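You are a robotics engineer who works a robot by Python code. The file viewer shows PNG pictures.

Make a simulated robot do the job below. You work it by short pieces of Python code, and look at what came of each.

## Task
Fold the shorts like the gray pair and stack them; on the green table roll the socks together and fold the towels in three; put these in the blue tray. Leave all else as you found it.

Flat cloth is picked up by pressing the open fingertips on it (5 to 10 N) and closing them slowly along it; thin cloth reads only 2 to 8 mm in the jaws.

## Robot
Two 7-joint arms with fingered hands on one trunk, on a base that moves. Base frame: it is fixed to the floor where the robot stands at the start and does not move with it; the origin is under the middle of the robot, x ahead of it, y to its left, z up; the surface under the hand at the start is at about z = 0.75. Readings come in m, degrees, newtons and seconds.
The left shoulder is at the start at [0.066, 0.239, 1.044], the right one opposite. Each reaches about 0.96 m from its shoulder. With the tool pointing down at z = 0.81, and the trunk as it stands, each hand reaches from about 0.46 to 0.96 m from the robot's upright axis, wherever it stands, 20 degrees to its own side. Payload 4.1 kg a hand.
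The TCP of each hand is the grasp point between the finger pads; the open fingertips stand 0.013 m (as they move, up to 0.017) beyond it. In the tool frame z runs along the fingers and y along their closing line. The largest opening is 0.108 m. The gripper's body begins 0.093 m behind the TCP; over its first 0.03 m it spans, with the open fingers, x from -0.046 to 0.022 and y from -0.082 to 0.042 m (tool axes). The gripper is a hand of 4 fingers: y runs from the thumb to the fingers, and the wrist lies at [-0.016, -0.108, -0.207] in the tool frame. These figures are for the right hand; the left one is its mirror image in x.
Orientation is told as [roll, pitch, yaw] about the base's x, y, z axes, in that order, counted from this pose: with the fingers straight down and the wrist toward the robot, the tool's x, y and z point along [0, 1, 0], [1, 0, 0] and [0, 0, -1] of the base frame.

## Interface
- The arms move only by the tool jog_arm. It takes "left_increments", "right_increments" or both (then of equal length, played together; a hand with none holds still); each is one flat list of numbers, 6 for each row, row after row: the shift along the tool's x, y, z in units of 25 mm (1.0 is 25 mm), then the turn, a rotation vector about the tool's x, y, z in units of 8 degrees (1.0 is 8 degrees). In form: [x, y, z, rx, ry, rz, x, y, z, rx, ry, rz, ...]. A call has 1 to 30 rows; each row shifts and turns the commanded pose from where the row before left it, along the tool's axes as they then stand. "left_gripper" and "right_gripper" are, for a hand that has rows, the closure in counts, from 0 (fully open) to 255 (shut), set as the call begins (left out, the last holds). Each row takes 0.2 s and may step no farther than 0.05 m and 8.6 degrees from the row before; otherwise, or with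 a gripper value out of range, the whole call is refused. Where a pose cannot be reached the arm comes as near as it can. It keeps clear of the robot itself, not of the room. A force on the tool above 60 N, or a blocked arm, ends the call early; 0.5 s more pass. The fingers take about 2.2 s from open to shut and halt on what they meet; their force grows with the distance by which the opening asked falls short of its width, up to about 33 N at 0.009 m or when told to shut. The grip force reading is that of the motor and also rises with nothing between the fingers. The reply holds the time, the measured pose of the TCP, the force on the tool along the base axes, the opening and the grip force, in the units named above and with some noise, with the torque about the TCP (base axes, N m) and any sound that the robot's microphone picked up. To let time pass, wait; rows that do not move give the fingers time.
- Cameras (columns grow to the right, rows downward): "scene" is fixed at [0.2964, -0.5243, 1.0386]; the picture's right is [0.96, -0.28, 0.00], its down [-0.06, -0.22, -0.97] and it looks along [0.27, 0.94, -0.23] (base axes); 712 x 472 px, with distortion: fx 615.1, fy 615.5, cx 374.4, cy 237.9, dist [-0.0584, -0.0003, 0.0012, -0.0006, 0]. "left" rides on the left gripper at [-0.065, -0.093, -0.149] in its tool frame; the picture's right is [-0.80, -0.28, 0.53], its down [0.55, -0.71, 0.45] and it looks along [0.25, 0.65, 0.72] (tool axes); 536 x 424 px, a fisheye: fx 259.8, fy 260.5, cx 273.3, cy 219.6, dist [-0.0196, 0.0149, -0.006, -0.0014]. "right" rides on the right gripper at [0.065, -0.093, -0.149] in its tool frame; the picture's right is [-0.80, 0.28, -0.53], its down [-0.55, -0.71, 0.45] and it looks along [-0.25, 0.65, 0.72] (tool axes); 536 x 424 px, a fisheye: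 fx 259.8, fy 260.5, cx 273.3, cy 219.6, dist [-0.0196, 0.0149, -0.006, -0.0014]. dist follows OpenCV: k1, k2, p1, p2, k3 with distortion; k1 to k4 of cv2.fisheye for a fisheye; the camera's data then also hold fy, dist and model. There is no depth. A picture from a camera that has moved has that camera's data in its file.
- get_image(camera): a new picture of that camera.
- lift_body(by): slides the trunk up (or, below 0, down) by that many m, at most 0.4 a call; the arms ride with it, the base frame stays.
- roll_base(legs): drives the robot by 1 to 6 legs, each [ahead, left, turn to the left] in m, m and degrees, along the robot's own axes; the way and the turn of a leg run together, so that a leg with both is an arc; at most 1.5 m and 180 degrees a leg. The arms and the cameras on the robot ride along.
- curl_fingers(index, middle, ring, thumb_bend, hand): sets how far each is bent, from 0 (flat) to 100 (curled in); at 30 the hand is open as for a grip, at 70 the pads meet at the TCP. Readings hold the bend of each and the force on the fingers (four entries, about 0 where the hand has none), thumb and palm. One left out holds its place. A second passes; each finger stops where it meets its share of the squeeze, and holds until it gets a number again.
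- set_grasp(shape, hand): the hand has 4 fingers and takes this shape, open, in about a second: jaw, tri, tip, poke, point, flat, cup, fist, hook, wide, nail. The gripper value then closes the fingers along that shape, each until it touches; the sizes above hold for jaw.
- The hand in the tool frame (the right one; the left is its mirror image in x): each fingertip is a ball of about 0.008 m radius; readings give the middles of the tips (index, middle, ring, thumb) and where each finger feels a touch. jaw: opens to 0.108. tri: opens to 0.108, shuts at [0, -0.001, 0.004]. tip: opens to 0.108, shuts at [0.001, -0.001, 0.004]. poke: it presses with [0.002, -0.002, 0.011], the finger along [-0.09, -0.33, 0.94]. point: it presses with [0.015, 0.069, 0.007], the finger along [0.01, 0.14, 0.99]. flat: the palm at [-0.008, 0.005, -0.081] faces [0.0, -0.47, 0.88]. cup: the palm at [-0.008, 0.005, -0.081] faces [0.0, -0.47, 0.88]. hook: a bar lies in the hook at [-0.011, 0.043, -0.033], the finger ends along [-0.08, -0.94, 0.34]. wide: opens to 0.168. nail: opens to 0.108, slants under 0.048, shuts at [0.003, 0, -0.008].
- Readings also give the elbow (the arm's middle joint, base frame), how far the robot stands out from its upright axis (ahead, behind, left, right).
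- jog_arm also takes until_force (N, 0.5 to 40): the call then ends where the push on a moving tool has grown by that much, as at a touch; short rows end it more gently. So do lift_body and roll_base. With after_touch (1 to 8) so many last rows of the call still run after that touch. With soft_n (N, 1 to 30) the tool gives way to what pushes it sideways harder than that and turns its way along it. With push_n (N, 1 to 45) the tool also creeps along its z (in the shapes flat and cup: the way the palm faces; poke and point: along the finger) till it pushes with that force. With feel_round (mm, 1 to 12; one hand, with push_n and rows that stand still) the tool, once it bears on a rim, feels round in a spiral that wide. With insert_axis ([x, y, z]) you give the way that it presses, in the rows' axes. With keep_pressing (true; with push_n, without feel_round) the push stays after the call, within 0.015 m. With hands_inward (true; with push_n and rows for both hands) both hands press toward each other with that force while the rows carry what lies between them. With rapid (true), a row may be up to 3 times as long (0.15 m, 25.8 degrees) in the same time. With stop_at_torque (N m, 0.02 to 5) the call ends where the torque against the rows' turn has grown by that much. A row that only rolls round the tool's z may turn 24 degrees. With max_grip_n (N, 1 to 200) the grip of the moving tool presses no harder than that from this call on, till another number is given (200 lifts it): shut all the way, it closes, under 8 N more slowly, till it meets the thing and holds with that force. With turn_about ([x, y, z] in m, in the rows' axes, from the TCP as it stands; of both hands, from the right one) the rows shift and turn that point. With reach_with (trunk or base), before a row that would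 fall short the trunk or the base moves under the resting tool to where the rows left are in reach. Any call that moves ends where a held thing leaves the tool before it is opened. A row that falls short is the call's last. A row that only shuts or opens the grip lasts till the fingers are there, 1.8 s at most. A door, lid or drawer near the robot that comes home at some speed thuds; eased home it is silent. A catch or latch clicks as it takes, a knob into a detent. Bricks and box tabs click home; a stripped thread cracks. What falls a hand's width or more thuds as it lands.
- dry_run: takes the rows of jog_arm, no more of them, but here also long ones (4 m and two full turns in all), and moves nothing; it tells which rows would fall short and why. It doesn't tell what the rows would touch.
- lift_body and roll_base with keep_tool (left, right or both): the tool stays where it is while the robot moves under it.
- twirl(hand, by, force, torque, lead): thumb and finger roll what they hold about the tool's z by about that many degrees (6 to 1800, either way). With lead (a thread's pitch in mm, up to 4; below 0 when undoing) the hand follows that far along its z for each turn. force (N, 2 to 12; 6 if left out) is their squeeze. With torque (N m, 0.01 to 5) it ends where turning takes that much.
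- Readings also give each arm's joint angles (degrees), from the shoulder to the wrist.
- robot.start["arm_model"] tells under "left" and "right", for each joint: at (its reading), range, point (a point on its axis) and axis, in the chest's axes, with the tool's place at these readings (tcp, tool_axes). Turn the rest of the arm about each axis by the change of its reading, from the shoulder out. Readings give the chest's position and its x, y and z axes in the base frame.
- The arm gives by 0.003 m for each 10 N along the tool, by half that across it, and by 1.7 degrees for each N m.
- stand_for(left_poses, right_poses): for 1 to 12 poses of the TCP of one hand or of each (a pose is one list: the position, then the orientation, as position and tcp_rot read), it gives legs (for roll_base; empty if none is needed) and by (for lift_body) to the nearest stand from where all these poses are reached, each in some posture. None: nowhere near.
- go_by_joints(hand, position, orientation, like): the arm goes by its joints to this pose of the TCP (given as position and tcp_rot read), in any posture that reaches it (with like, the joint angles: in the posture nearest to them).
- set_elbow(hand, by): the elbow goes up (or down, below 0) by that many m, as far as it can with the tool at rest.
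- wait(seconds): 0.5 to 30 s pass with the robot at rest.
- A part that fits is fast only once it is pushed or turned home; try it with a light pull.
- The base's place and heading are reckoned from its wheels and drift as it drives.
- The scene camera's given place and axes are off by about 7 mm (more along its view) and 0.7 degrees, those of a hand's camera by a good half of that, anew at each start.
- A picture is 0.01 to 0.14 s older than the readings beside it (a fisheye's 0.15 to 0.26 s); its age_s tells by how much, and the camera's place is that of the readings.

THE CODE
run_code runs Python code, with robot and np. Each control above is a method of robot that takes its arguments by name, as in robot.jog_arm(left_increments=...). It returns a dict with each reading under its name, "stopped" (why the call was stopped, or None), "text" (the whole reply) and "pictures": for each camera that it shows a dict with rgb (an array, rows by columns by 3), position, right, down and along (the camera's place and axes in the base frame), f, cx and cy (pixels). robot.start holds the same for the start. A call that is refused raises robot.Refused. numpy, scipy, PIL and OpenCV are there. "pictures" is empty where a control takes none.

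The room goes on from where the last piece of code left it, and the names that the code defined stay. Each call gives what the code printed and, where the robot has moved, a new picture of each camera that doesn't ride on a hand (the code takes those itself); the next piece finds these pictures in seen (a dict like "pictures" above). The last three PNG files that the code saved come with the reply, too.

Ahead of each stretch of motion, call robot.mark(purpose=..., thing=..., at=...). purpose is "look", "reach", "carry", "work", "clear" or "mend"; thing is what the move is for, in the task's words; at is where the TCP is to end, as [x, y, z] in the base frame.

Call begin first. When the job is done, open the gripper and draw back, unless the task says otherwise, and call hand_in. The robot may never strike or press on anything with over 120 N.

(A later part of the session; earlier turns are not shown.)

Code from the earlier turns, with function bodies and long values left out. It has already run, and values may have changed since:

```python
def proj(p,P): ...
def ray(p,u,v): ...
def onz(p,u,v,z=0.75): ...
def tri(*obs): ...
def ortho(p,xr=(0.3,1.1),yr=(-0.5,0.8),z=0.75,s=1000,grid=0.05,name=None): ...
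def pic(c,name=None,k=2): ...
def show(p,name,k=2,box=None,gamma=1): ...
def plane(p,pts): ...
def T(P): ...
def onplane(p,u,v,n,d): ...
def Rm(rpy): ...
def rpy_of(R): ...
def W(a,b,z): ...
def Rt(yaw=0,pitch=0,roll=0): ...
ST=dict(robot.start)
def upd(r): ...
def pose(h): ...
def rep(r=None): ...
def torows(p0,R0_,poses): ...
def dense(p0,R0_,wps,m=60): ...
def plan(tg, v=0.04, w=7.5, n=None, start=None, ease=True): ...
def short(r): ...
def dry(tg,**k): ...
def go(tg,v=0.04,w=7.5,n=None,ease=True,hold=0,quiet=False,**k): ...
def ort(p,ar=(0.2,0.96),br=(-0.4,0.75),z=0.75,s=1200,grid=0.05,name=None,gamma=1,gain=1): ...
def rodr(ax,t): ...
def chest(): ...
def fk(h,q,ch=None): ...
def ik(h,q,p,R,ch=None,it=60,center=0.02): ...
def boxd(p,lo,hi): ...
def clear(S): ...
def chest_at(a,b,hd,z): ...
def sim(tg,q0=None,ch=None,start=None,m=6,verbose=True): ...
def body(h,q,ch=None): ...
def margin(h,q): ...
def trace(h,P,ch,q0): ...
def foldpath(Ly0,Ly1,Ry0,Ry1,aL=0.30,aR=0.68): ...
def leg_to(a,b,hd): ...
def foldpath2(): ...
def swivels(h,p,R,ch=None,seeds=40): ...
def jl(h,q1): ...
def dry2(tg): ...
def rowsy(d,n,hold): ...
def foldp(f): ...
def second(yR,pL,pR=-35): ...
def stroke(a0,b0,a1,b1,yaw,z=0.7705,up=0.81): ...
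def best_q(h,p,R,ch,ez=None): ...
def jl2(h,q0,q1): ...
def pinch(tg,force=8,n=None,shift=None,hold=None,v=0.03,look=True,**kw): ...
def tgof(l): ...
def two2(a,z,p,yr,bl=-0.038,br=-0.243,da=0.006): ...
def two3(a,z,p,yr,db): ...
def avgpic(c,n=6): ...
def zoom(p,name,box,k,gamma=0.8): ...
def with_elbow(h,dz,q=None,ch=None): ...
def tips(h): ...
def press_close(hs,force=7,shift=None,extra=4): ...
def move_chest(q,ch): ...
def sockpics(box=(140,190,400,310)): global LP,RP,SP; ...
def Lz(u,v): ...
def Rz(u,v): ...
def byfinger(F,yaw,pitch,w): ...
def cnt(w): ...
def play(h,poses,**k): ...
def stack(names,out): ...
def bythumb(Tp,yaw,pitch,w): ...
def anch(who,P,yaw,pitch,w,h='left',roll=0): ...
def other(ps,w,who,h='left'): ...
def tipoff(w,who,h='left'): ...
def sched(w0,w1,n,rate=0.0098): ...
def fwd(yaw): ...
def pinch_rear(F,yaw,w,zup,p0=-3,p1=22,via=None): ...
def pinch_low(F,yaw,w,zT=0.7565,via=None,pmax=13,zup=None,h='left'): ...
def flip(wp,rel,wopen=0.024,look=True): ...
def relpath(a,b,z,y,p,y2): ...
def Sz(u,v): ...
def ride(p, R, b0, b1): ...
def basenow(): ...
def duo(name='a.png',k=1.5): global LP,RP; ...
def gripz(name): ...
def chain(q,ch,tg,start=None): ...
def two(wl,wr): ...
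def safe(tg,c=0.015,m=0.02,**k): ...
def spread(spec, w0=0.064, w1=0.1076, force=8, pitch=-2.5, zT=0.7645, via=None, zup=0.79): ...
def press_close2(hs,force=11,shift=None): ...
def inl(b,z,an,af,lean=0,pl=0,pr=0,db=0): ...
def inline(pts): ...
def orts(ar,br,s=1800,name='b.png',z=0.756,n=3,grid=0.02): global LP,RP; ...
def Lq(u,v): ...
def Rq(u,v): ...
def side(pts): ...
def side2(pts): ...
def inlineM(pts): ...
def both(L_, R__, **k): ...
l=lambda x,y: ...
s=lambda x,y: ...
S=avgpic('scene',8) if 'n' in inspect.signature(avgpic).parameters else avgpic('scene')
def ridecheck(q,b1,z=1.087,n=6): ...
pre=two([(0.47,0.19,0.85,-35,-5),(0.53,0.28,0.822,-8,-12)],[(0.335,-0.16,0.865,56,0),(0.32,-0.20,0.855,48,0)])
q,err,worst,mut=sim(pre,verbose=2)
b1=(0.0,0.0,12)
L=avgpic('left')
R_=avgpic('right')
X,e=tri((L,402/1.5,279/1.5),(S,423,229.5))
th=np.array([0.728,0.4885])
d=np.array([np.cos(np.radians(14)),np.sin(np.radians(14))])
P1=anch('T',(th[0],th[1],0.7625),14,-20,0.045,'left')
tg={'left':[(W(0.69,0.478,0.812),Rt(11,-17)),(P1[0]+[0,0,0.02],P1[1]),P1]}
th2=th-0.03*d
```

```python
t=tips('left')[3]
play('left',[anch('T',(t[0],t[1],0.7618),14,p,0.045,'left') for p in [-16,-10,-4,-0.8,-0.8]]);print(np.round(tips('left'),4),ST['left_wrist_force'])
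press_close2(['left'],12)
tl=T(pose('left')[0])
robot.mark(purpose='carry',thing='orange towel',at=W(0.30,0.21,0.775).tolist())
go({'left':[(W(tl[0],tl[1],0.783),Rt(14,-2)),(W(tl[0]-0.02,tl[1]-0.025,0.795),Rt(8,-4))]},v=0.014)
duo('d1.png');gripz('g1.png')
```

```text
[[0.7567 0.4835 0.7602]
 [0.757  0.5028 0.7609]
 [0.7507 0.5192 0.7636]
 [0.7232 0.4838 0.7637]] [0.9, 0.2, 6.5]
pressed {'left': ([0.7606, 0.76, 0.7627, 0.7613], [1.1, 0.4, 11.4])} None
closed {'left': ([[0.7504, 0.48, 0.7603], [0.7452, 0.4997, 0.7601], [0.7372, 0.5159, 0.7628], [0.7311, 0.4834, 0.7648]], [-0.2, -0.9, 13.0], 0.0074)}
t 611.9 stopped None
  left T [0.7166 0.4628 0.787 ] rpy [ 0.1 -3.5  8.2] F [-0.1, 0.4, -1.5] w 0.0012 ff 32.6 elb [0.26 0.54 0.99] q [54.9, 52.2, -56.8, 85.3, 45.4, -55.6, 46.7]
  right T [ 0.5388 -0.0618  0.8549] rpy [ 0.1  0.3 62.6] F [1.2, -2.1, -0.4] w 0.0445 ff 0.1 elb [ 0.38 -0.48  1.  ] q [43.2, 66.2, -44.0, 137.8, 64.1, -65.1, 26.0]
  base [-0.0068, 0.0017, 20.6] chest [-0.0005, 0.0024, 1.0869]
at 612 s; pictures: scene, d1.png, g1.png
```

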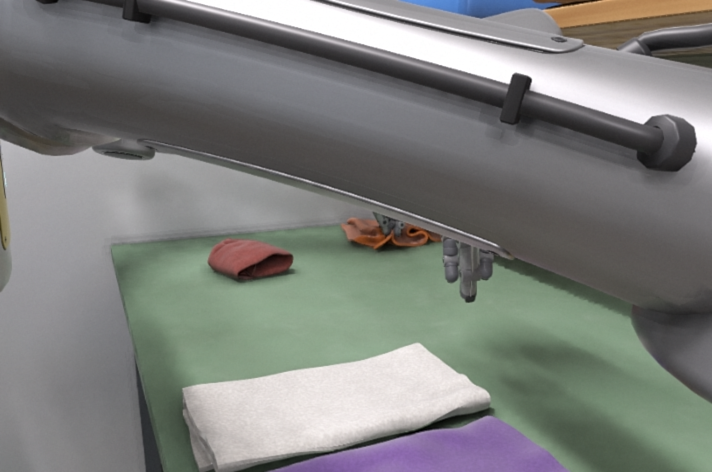

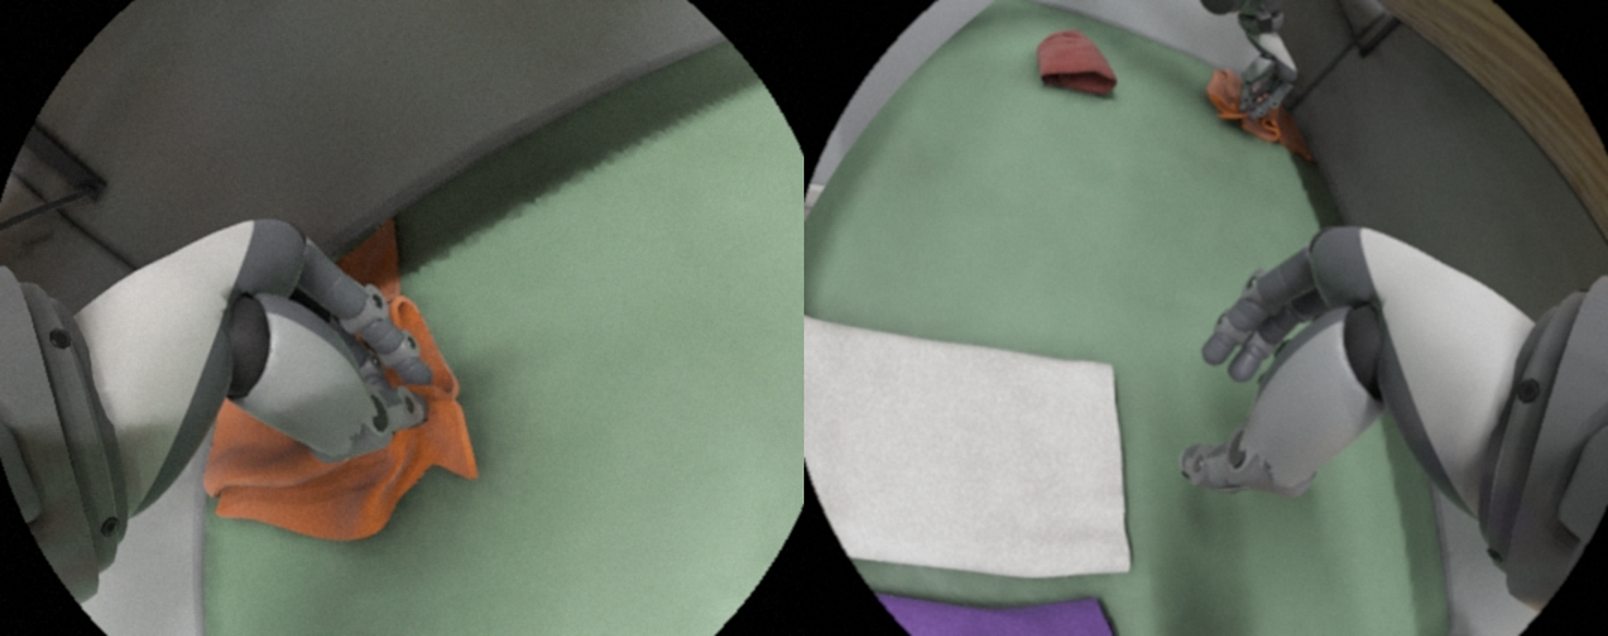

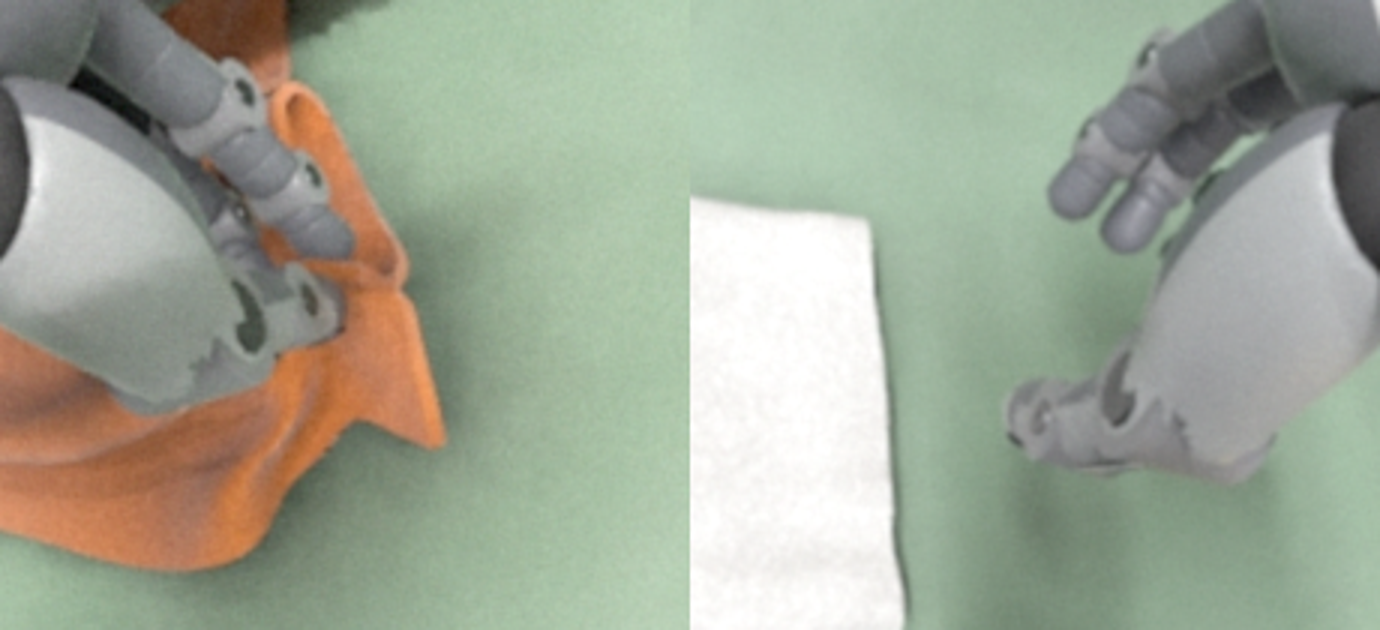

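```python
tg={'left':[(W(0.70,0.41,0.785),Rt(0,-3)),(W(0.675,0.335,0.783),Rt(-15,-2))]}
q,err,worst,mut=sim(tg);b1=(-0.19,0.0,-3)
if ridecheck(q,b1)>0.02 and worst['left'][0]>0.025:
    go(tg,v=0.022,quiet=True)
    duo('d0.png')
    r=robot.roll_base(legs=[leg_to(*b1)]);upd(r);rep()
    duo('d1.png');orts((0.44,0.96),(0.0,0.6),1400,'o1.png',0.758)
```

```text
err {'left': np.float64(0.0)} clear {'left': (np.float64(0.05), 'wrist-shelf', 0.0)} mutual (np.float64(0.285), 'cam/fing', 2.0)
ride (np.float64(0.052), 'wrist-shelf') {'left': [0.548, 0.152, 0.786], 'right': [0.314, -0.199, 0.859]}
t 616.3 stopped None
  left T [0.5527 0.1557 0.7829] rpy [ -0.1  -1.9 -28.9] F [-0.5, -1.7, 1.1] w 0.0 ff 32.7 elb [0.2  0.46 0.99] q [55.4, 51.8, -59.9, 99.0, 51.5, -54.2, 35.8]
  right T [ 0.3243 -0.1961  0.8544] rpy [ 0.1  0.3 48.6] F [1.1, -0.5, -0.7] w 0.0445 ff 0.1 elb [ 0.07 -0.57  1.  ] q [43.1, 66.2, -44.0, 137.8, 64.0, -65.1, 25.9]
  base [-0.1825, -0.0403, 6.9] chest [-0.1803, -0.0327, 1.087]
at 616 s; pictures: scene, d0.png, d1.png, o1.png
```

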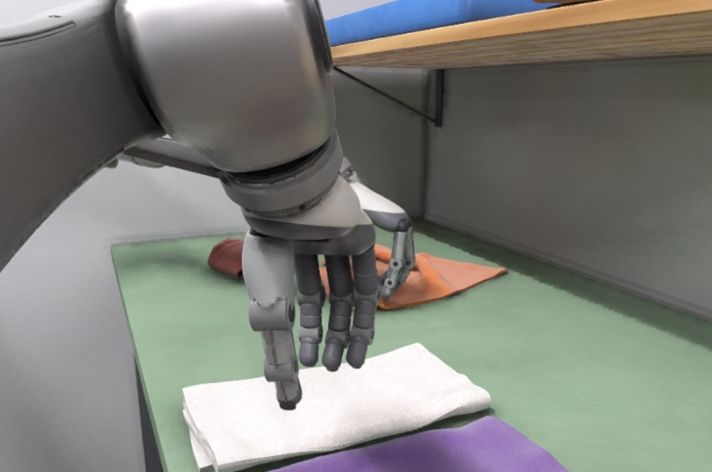

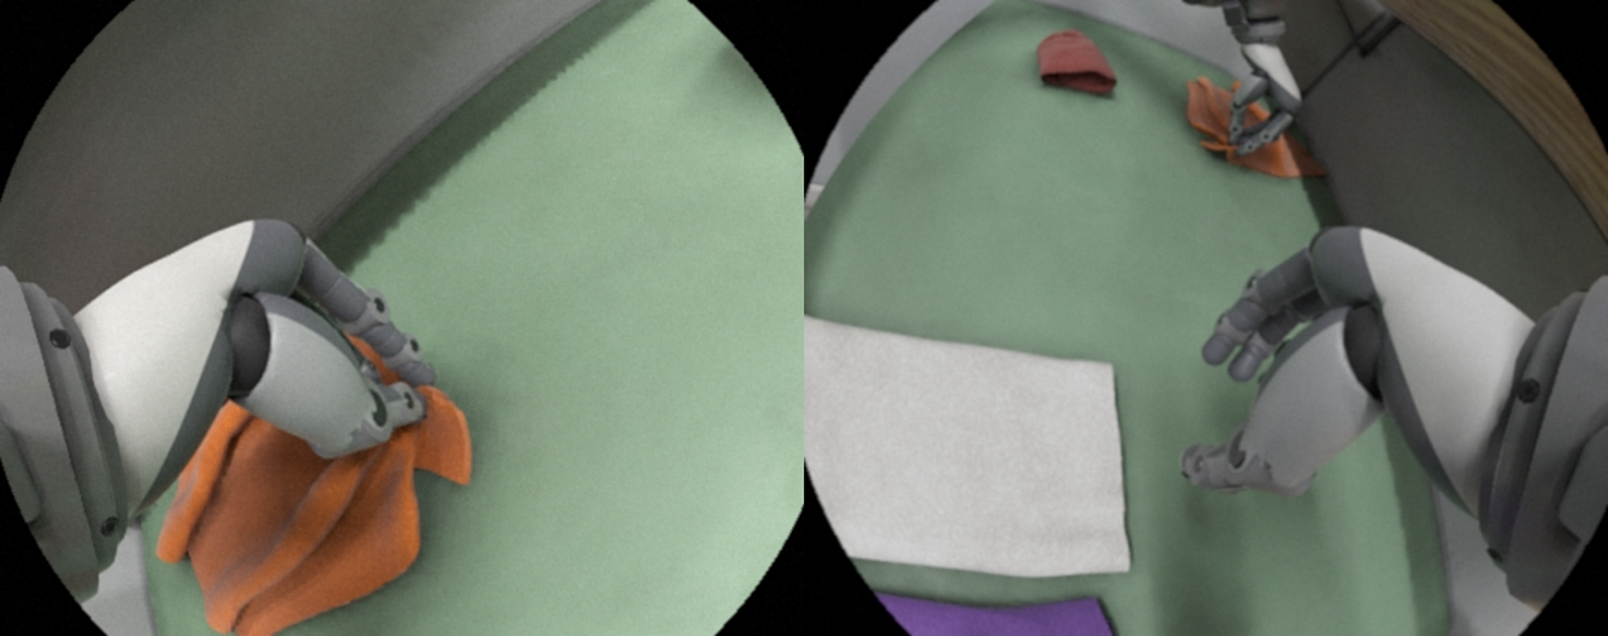

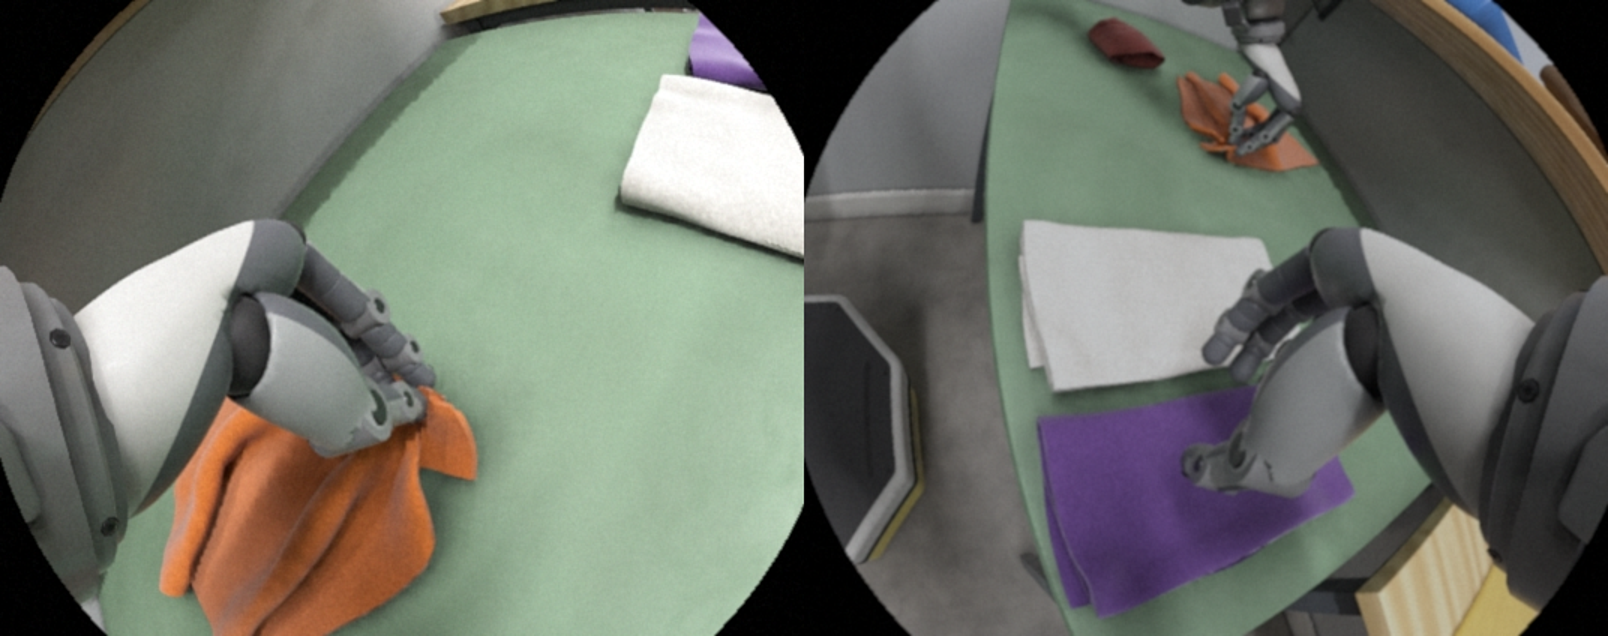

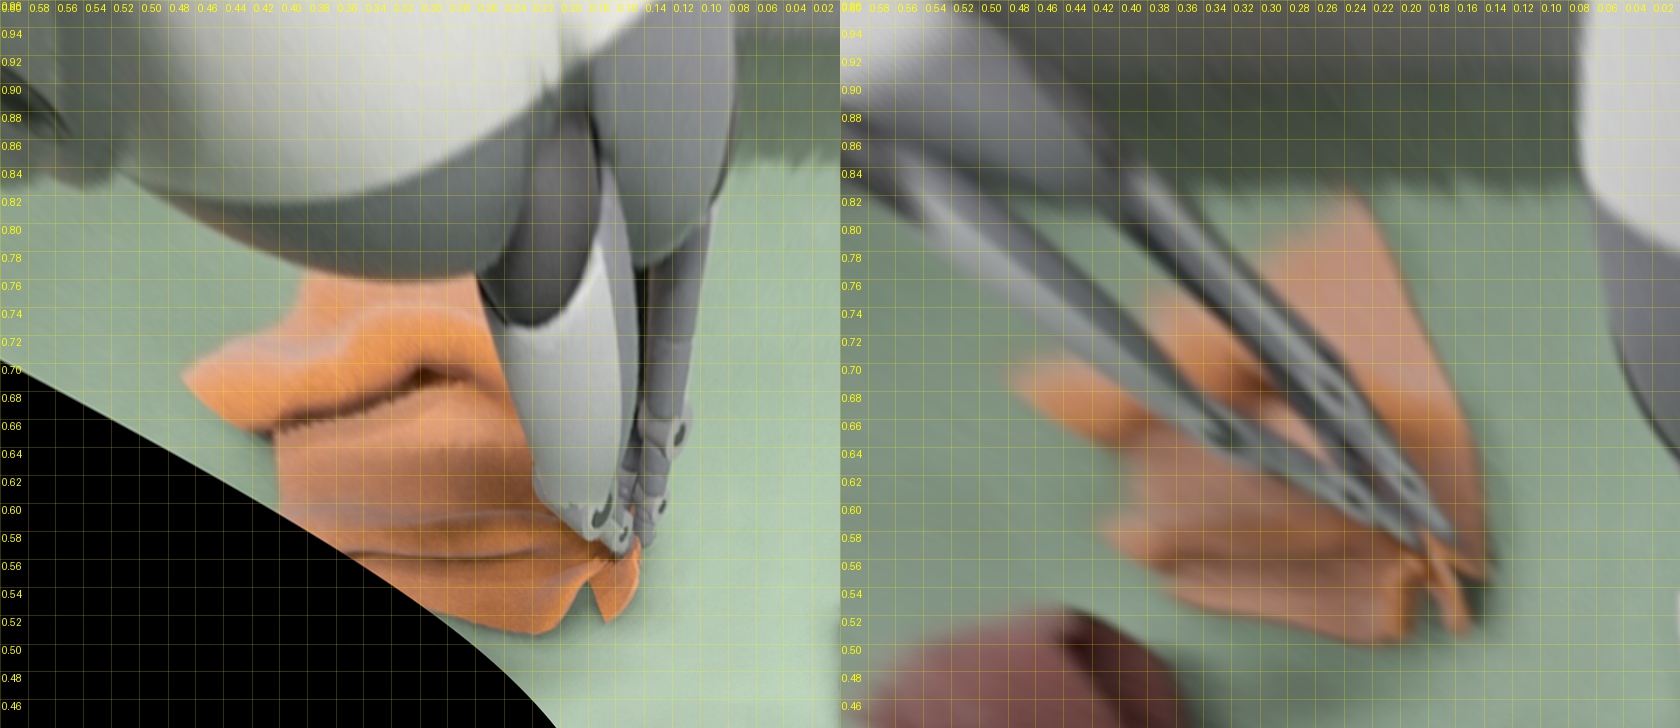

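```python
tg=two([(0.525,0.135,0.78,-14,-1),(0.49,0.125,0.7725,-2,-1)],[(0.345,-0.15,0.855,40,0),(0.37,-0.10,0.85,30,0)])
if safe(tg):
    go(tg,v=0.018,quiet=True)
    robot.mark(purpose='reach',thing='orange towel',at=W(0.50,0.32,0.765).tolist())
    play('left',[(W(a,0.125,z),Rt(-2,-1)) for a,z in [(0.488,0.77),(0.482,0.769),(0.476,0.769),(0.470,0.769),(0.467,0.772),(0.466,0.783),(0.466,0.798)]],left_gripper=cnt(0.045))
    tg=two([(0.465,0.17,0.825,-4,-2),(0.455,0.28,0.84,-8,-2)],[(0.385,-0.05,0.85,22,0),(0.41,0.05,0.84,10,-2)])
    if safe(tg): go(tg,v=0.035)
    duo('d1.png');orts((0.38,0.80),(0.0,0.44),2000,'o1.png',0.758)
```

```text
err {'left': np.float64(0.0), 'right': np.float64(0.0)} clear {'left': (np.float64(0.072), 'palm-table', 2.0), 'right': (np.float64(0.149), 'palm-table', 2.0)} mutual (np.float64(0.107), 'cam/palm', 2.0)
err {'left': np.float64(0.0), 'right': np.float64(0.0)} clear {'left': (np.float64(0.099), 'palm-table', 0.0), 'right': (np.float64(0.14), 'palm-table', 2.0)} mutual (np.float64(0.1), 'cam/cam', 2.0)
t 623.1 stopped None
  left T [0.4558 0.2804 0.8401] rpy [-0.3 -2.  -8.1] F [-0.4, -0.7, 0.6] w 0.0464 ff 0.0 elb [0.1  0.56 1.02] q [42.0, 71.1, -47.9, 123.1, 44.8, -66.5, 58.8]
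  right T [0.4109 0.0507 0.841 ] rpy [ 0.1 -2.1 10. ] F [1.0, -1.7, 0.2] w 0.0445 ff 0.1 elb [ 0.23 -0.3   0.93] q [61.2, 20.5, -62.7, 112.6, 28.1, -97.2, 75.1]
  base [-0.1824, -0.0403, 6.9] chest [-0.1809, -0.0307, 1.0871]
at 623 s; pictures: scene, d1.png, o1.png
```

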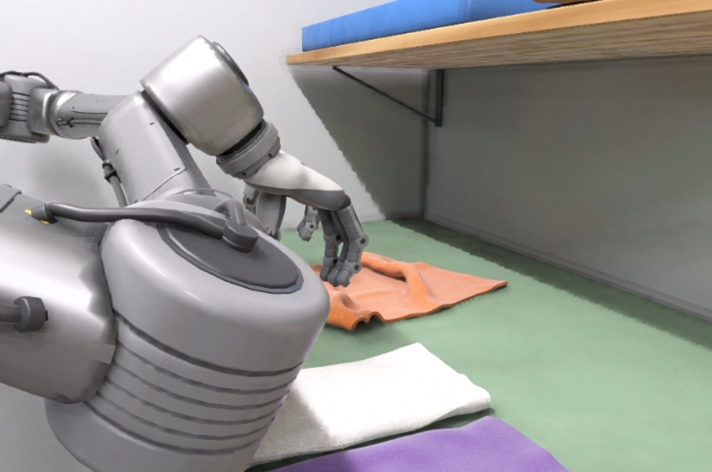

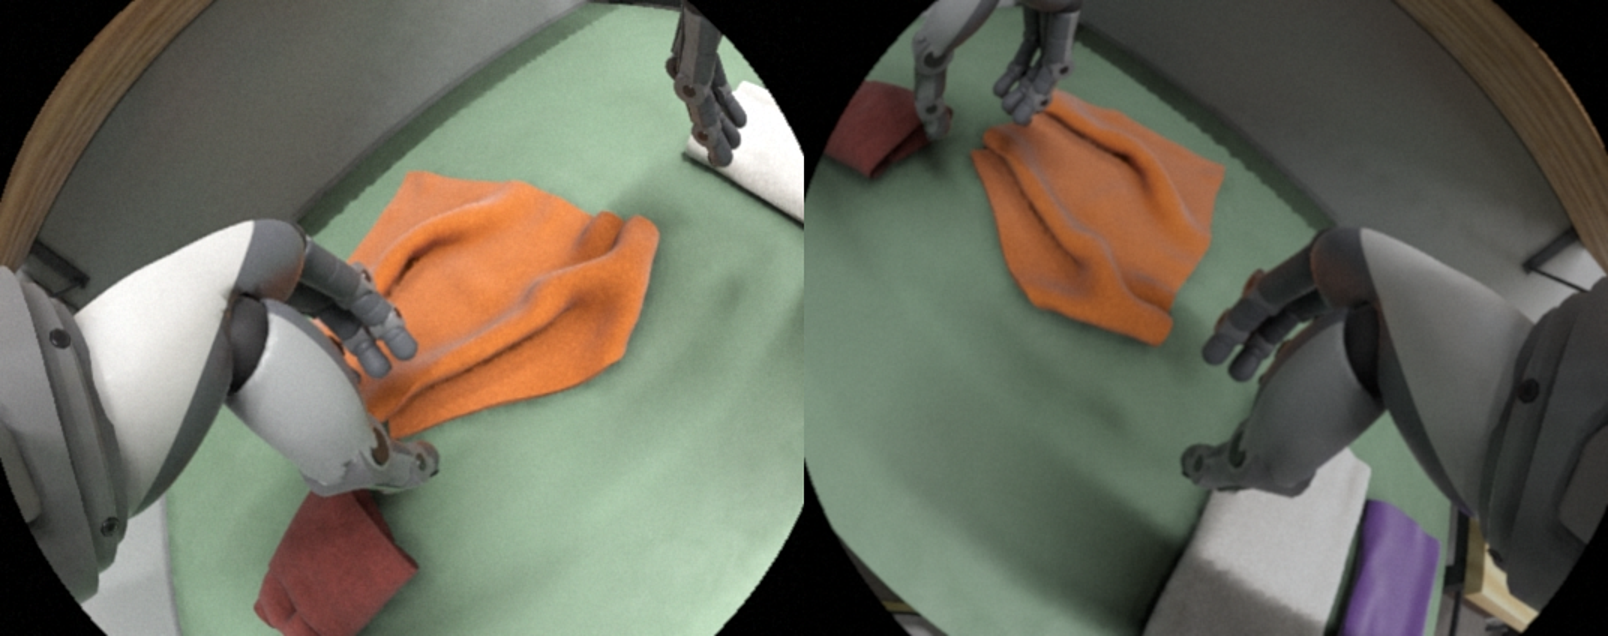

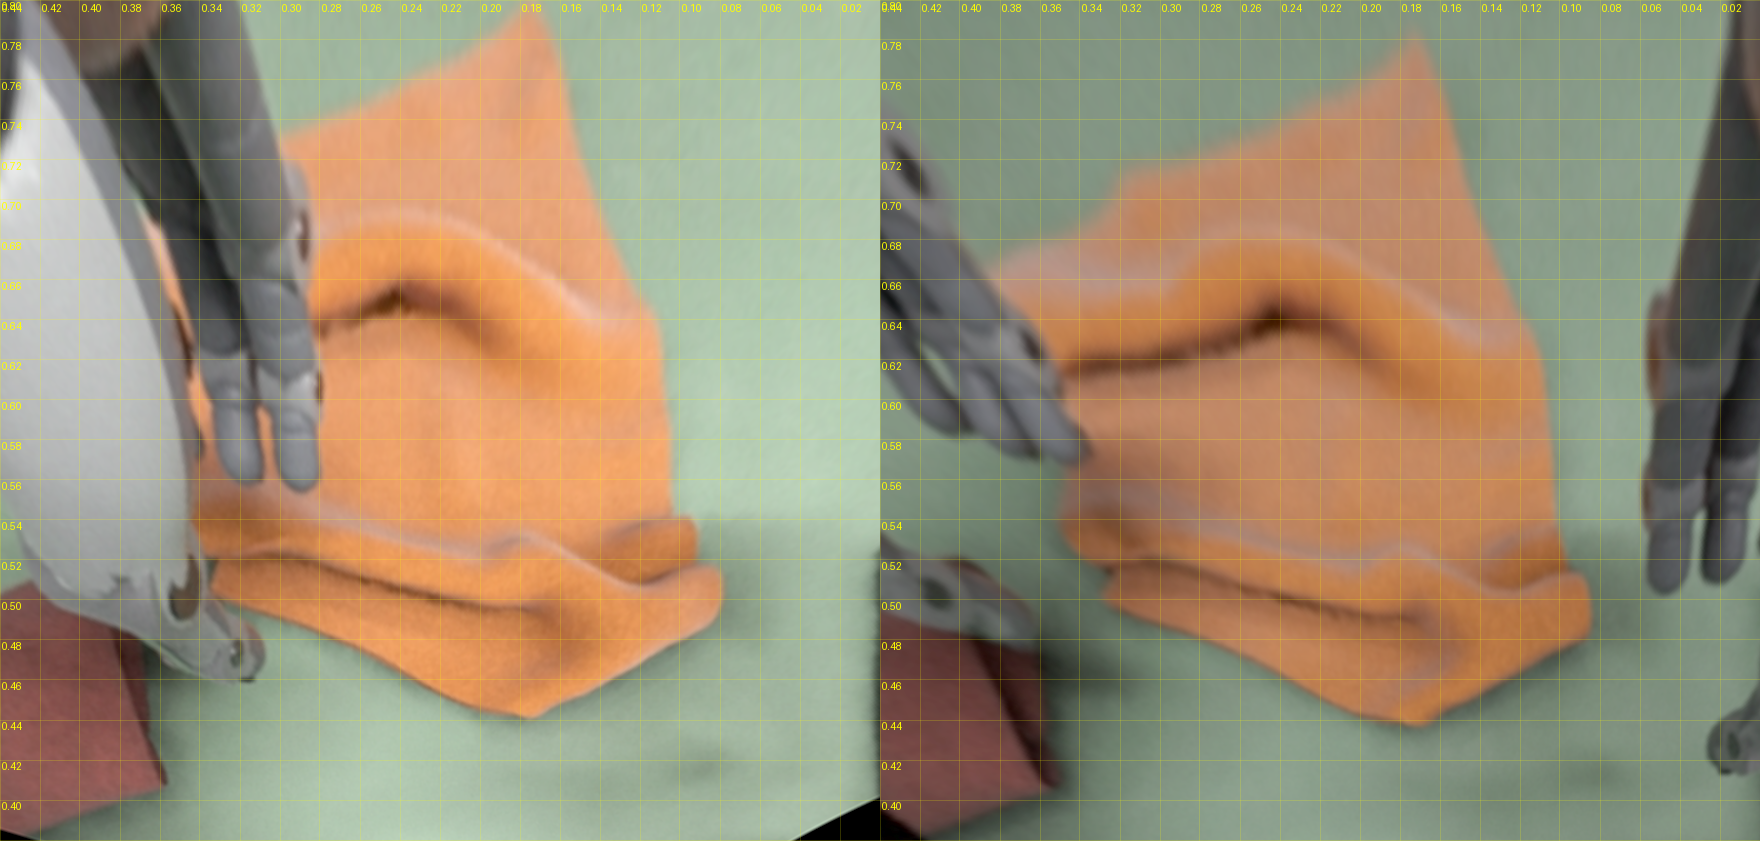

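```python
print([ (j['range']) for j in robot.start['arm_model']['right']['joints']] if 'joints' in robot.start['arm_model']['right'] else robot.start['arm_model']['right'].keys())
PL=anch('T',(0.503,0.312,0.763),-14,-3,0.045,'left');PR=anch('T',(0.468,0.112,0.764),10,-1,0.045,'right');print(T(PL[0]),T(PR[0]))
tg={'left':[(PL[0]+W(-0.01,0,0.04)-W(0,0,0),PL[1]),PL],'right':[(PR[0]+W(-0.01,0,0.04)-W(0,0,0),PR[1]),PR]}
q,_,_,_=sim(tg,verbose=2)
def sbs(pts,bl=0.275,br=0.075,yl=0,yr=0):
    # (a,z,pitch)
    return {'left':[(W(a,bl,z),Rt(yl,p)) for a,z,p in pts],'right':[(W(a,br,z),Rt(yr,p)) for a,z,p in pts]}
t2=sbs([(0.47,0.85,-5),(0.38,1.0,-20),(0.27,1.145,-35),(0.26,1.09,-35),(0.40,0.95,-20),(0.53,0.84,-10),(0.45,0.773,0),(0.30,0.765,0)])
sim(t2,q0=q,verbose=2)
sim(t2,q0=q,ch=chest_at(-0.27,0.02,8,1.087),start={h:(W(0.45,b,0.85),Rt(0,0)) for h,b in [('left',0.275),('right',0.075)]},verbose=2);
```

```text
dict_keys(['at', 'range', 'point', 'axis', 'slides', 'tcp', 'tool_axes'])
[0.53207318 0.30233371 0.76760507] [0.49781659 0.11963938 0.76753616]
0 {'left': ([42, 71, -48, 123, 45, -66, 59], [0.1, 0.55, 1.02]), 'right': ([62, 21, -64, 113, 29, -97, 76], [0.24, -0.3, 0.94])}
1 {'left': ([45, 67, -51, 107, 50, -55, 44], [0.12, 0.54, 1.01]), 'right': ([71, 12, -70, 87, 33, -81, 75], [0.26, -0.23, 0.97])}
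2 {'left': ([43, 63, -53, 102, 46, -52, 43], [0.13, 0.53, 0.99]), 'right': ([70, 11, -74, 82, 33, -75, 76], [0.25, -0.23, 0.96])}
err {'left': np.float64(0.0), 'right': np.float64(0.0)} clear {'left': (np.float64(0.068), 'palm-table', 2.0), 'right': (np.float64(0.067), 'palm-table', 2.0)} mutual (np.float64(0.06), 'cam/cam', 2.0)
0 {'left': ([43, 63, -53, 102, 46, -52, 43], [0.13, 0.53, 0.99]), 'right': ([70, 12, -75, 82, 33, -75, 76], [0.25, -0.23, 0.96])}
1 {'left': ([44, 68, -49, 122, 38, -72, 68], [0.12, 0.54, 1.01]), 'right': ([74, 19, -72, 99, 33, -91, 89], [0.26, -0.27, 1.0])}
2 {'left': ([32, 44, -7, 143, 30, -109, 46], [0.12, 0.47, 0.88]), 'right': ([95, 27, -80, 124, 40, -104, 111], [0.27, -0.28, 1.16])}
3 {'left': ([-55, 104, 81, 143, 52, -67, 85], [-0.1, 0.6, 1.21]), 'right': ([133, 33, -87, 140, 62, -102, 135], [0.17, -0.24, 1.39])}
4 {'left': ([-59, 99, 68, 143, 33, -62, 89], [-0.13, 0.6, 1.19]), 'right': ([133, 27, -93, 143, 60, -103, 144], [0.17, -0.21, 1.38])}
5 {'left': ([-52, 133, 31, 135, 14, -47, 120], [0.05, 0.52, 1.28]), 'right': ([112, 27, -104, 122, 44, -83, 129], [0.25, -0.25, 1.26])}
6 {'left': ([-65, 146, 34, 104, 16, -25, 129], [0.12, 0.47, 1.26]), 'right': ([95, 22, -101, 91, 43, -66, 107], [0.28, -0.25, 1.13])}
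7 {'left': ([-65, 146, 29, 112, 16, -26, 130], [0.12, 0.47, 1.26]), 'right': ([86, 22, -97, 99, 45, -73, 107], [0.28, -0.26, 1.08])}
8 {'left': ([-65, 146, 19, 134, 0, -43, 141], [0.12, 0.48, 1.26]), 'right': ([82, 20, -97, 122, 38, -93, 123], [0.27, -0.26, 1.05])}
err {'left': np.float64(0.18), 'right': np.float64(0.0036)} clear {'left': (np.float64(0.051), 'elbow-lwall', 4.0), 'right': (np.float64(0.064), 'palm-table', 8.0)} mutual (np.float64(0.03), 'cam/cam', 5.5)
0 {'left': ([62, 44, -57, 97, 45, -73, 55], [0.07, 0.49, 1.0]), 'right': ([69, 32, -65, 96, 39, -89, 82], [0.22, -0.25, 1.0])}
1 {'left': ([62, 44, -59, 95, 41, -68, 57], [0.07, 0.49, 1.0]), 'right': ([71, 33, -70, 95, 35, -84, 85], [0.22, -0.26, 1.02])}
2 {'left': ([63, 58, -52, 124, 34, -78, 69], [0.02, 0.56, 1.05]), 'right': ([82, 40, -72, 121, 34, -102, 98], [0.23, -0.28, 1.1])}
3 {'left': ([57, 45, -20, 143, 31, -107, 56], [0.05, 0.51, 0.99]), 'right': ([121, 47, -91, 140, 53, -104, 125], [0.16, -0.26, 1.34])}
4 {'left': ([47, 20, -11, 143, 11, -114, 30], [0.07, 0.39, 0.87]), 'right': ([120, 43, -98, 143, 49, -105, 134], [0.17, -0.24, 1.33])}
5 {'left': ([42, 0, -2, 113, -1, -97, 8], [0.05, 0.27, 0.82]), 'right': ([100, 43, -101, 119, 38, -83, 118], [0.22, -0.27, 1.21])}
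6 {'left': ([50, 6, -7, 75, 7, -76, 13], [0.09, 0.3, 0.87]), 'right': ([87, 34, -97, 85, 42, -63, 98], [0.23, -0.23, 1.11])}
7 {'left': ([41, 8, -12, 86, 9, -86, 16], [0.04, 0.31, 0.82]), 'right': ([79, 35, -92, 94, 44, -70, 99], [0.23, -0.25, 1.06])}
8 {'left': ([23, 11, -17, 118, 8, -99, 21], [-0.06, 0.34, 0.75]), 'right': ([74, 37, -92, 121, 36, -89, 115], [0.22, -0.28, 1.04])}
err {'left': np.float64(0.017), 'right': np.float64(0.0041)} clear {'left': (np.float64(0.064), 'palm-table', 8.0), 'right': (np.float64(0.064), 'palm-table', 8.0)} mutual (np.float64(0.03), 'cam/cam', 4.3)
at 623 s; pictures: none, as the robot has not moved
```

```python
PL=anch('T',(0.503,0.312,0.764),-16,-3,0.045,'left');PR=anch('T',(0.488,0.096,0.766),80,-0.8,0.045,'right');print(T(PL[0]),T(PR[0]))
up=np.array([0,0,0.035])
tg={'left':[(W(0.49,0.295,0.83),Rt(-12,-2)),(PL[0]+up,PL[1]),PL],'right':[(W(0.455,0.09,0.832),Rt(50,-1)),(PR[0]+up,PR[1]),PR]}
q,_,_,_=sim(tg,verbose=1)
t2=two([(0.53,0.28,0.84,-25,-3),(0.51,0.20,0.93,-45,-5),(0.49,0.10,1.04,-68,-5),(0.485,0.04,1.10,-75,-5),(0.485,0.15,0.96,-75,-3),(0.485,0.26,0.80,-75,0)],
       [(0.47,0.11,0.84,75,0),(0.38,0.07,0.93,65,0),(0.315,0.045,1.04,55,0),(0.30,0.04,1.10,50,0),(0.30,0.15,0.96,55,0),(0.30,0.26,0.80,60,0)])
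sim(t2,q0=q,verbose=2)
if safe(tg,verbose=0):
    robot.mark(purpose='reach',thing='orange towel',at=PL[0].tolist())
    go(tg,v=0.022)
    duo('d1.png');gripz('g1.png')
```

```text
[0.53171812 0.30132496 0.76860507] [0.49102132 0.12664322 0.76942901]
err {'left': np.float64(0.0), 'right': np.float64(0.0)} clear {'left': (np.float64(0.069), 'palm-table', 3.0), 'right': (np.float64(0.069), 'palm-table', 3.0)} mutual (np.float64(0.092), 'palm/fing', 2.0)
0 {'left': ([44, 64, -54, 102, 48, -50, 41], [0.13, 0.53, 0.99]), 'right': ([73, 15, -66, 71, 83, -54, -19], [0.26, -0.25, 0.99])}
1 {'left': ([51, 68, -53, 105, 62, -52, 30], [0.14, 0.53, 1.03]), 'right': ([76, 22, -65, 85, 79, -58, -3], [0.27, -0.29, 1.03])}
2 {'left': ([62, 67, -51, 109, 80, -56, 12], [0.17, 0.51, 1.08]), 'right': ([78, 35, -63, 114, 71, -66, 28], [0.26, -0.36, 1.07])}
3 {'left': ([77, 58, -47, 100, 100, -69, -6], [0.23, 0.45, 1.12]), 'right': ([89, 42, -57, 127, 77, -74, 49], [0.25, -0.38, 1.16])}
4 {'left': ([85, 51, -47, 93, 104, -74, -9], [0.25, 0.4, 1.16]), 'right': ([98, 45, -57, 127, 85, -76, 55], [0.23, -0.39, 1.22])}
5 {'left': ([68, 60, -47, 100, 103, -68, -21], [0.21, 0.48, 1.09]), 'right': ([92, 28, -73, 121, 63, -68, 60], [0.27, -0.29, 1.14])}
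6 {'left': ([52, 63, -48, 94, 102, -63, -40], [0.16, 0.51, 1.02]), 'right': ([82, 8, -85, 100, 47, -57, 58], [0.27, -0.18, 1.03])}
err {'left': np.float64(0.0), 'right': np.float64(0.0)} clear {'left': (np.float64(0.047), 'palm-shelf', 2.5), 'right': (np.float64(0.069), 'palm-table', 0.0)} mutual (np.float64(0.057), 'cam/palm', 6.0)
t 626.0 stopped None
  left T [0.5319 0.301  0.7682] rpy [  0.2  -3.  -16.2] F [0.2, -0.4, 0.2] w 0.046 ff 0.1 elb [0.13 0.53 0.99] q [43.1, 63.6, -52.2, 103.0, 47.4, -51.4, 40.6]
  right T [0.4916 0.1254 0.7691] rpy [ 0.2 -0.6 79.4] F [-1.4, -3.4, 1.7] w 0.0445 ff 0.1 elb [ 0.26 -0.25  0.98] q [70.7, 14.6, -62.5, 72.9, 79.3, -57.2, -17.6]
  base [-0.1824, -0.0403, 6.9] chest [-0.1802, -0.0304, 1.0876]
at 626 s; pictures: scene, d1.png, g1.png
```

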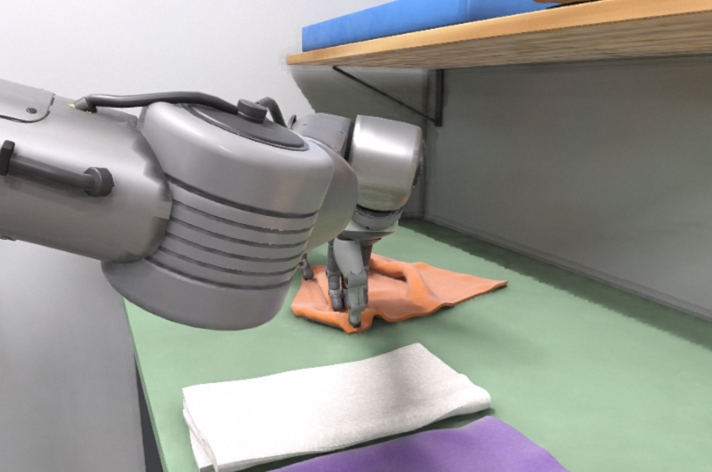

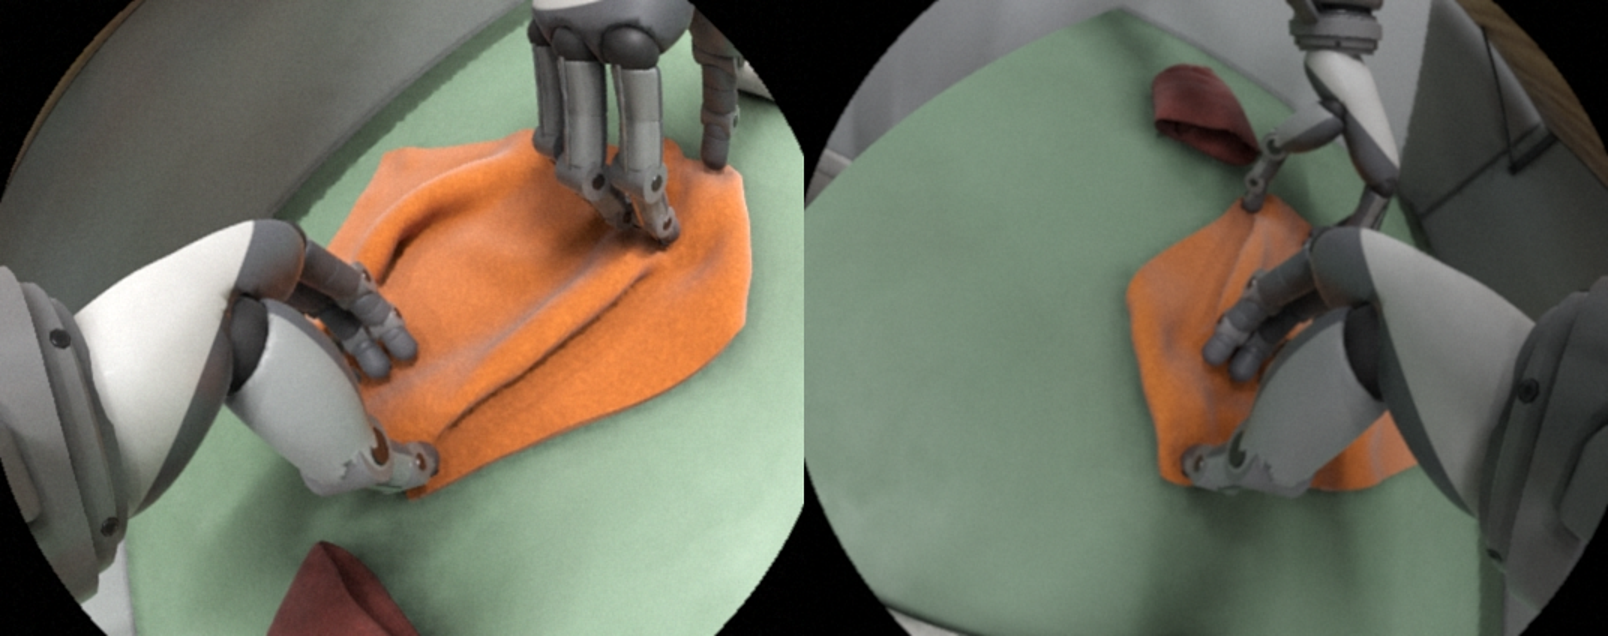

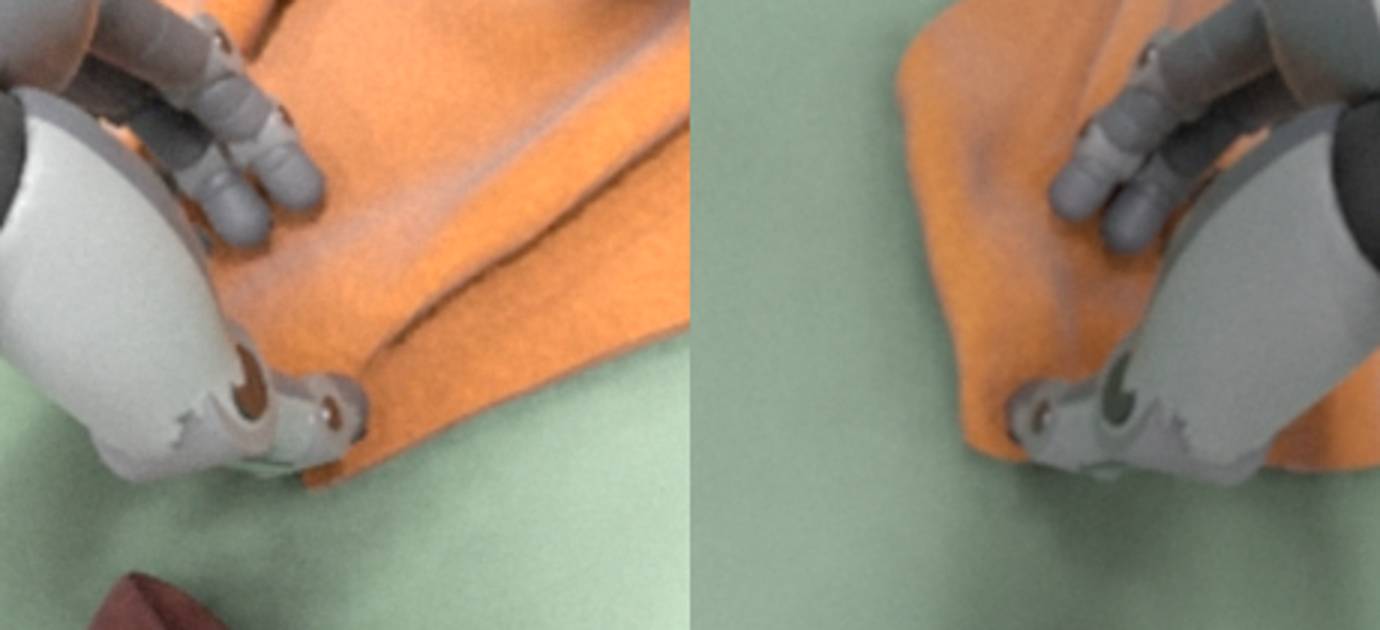

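```python
press_close2(['left','right'],11)
robot.mark(purpose='work',thing='orange towel',at=W(0.30,0.04,1.10).tolist())
tg=two([(0.532,0.30,0.79,-16,-3),(0.53,0.285,0.835,-24,-3)],[(0.49,0.125,0.79,79,-0.8),(0.475,0.113,0.835,76,0)])
go(tg,v=0.016)
duo('d1.png');gripz('g1.png')
```

```text
pressed {'left': ([0.7639, 0.7638, 0.7664, 0.7614], [-1.6, 0.8, 11.9]), 'right': ([0.7618, 0.7628, 0.7658, 0.7624], [-1.5, -4.4, 8.0])} None
closed {'left': ([[0.532, 0.2901, 0.7618], [0.5388, 0.3074, 0.7612], [0.5426, 0.3259, 0.7665], [0.5176, 0.3041, 0.7632]], [0.1, -3.1, 10.6], 0.0), 'right': ([[0.4826, 0.1329, 0.761], [0.5003, 0.1302, 0.7607], [0.5196, 0.1248, 0.7653], [0.4889, 0.1144, 0.7636]], [0.7, 1.0, 7.7], 0.0)}
t 631.8 stopped None
  left T [0.529  0.2849 0.8279] rpy [ -0.3  -2.9 -23.8] F [-0.7, -6.3, -0.8] w 0.0 ff 32.7 elb [0.13 0.53 1.02] q [48.7, 66.9, -50.9, 105.9, 59.3, -53.3, 31.3]
  right T [0.4751 0.1131 0.83  ] rpy [ 0.4 -0.1 76.1] F [0.1, 4.7, 1.0] w 0.0 ff 33.3 elb [ 0.26 -0.28  1.  ] q [72.6, 19.7, -60.5, 83.7, 76.8, -61.6, -6.1]
  base [-0.1824, -0.0403, 6.9] chest [-0.1801, -0.0304, 1.0875]
at 632 s; pictures: scene, d1.png, g1.png
```

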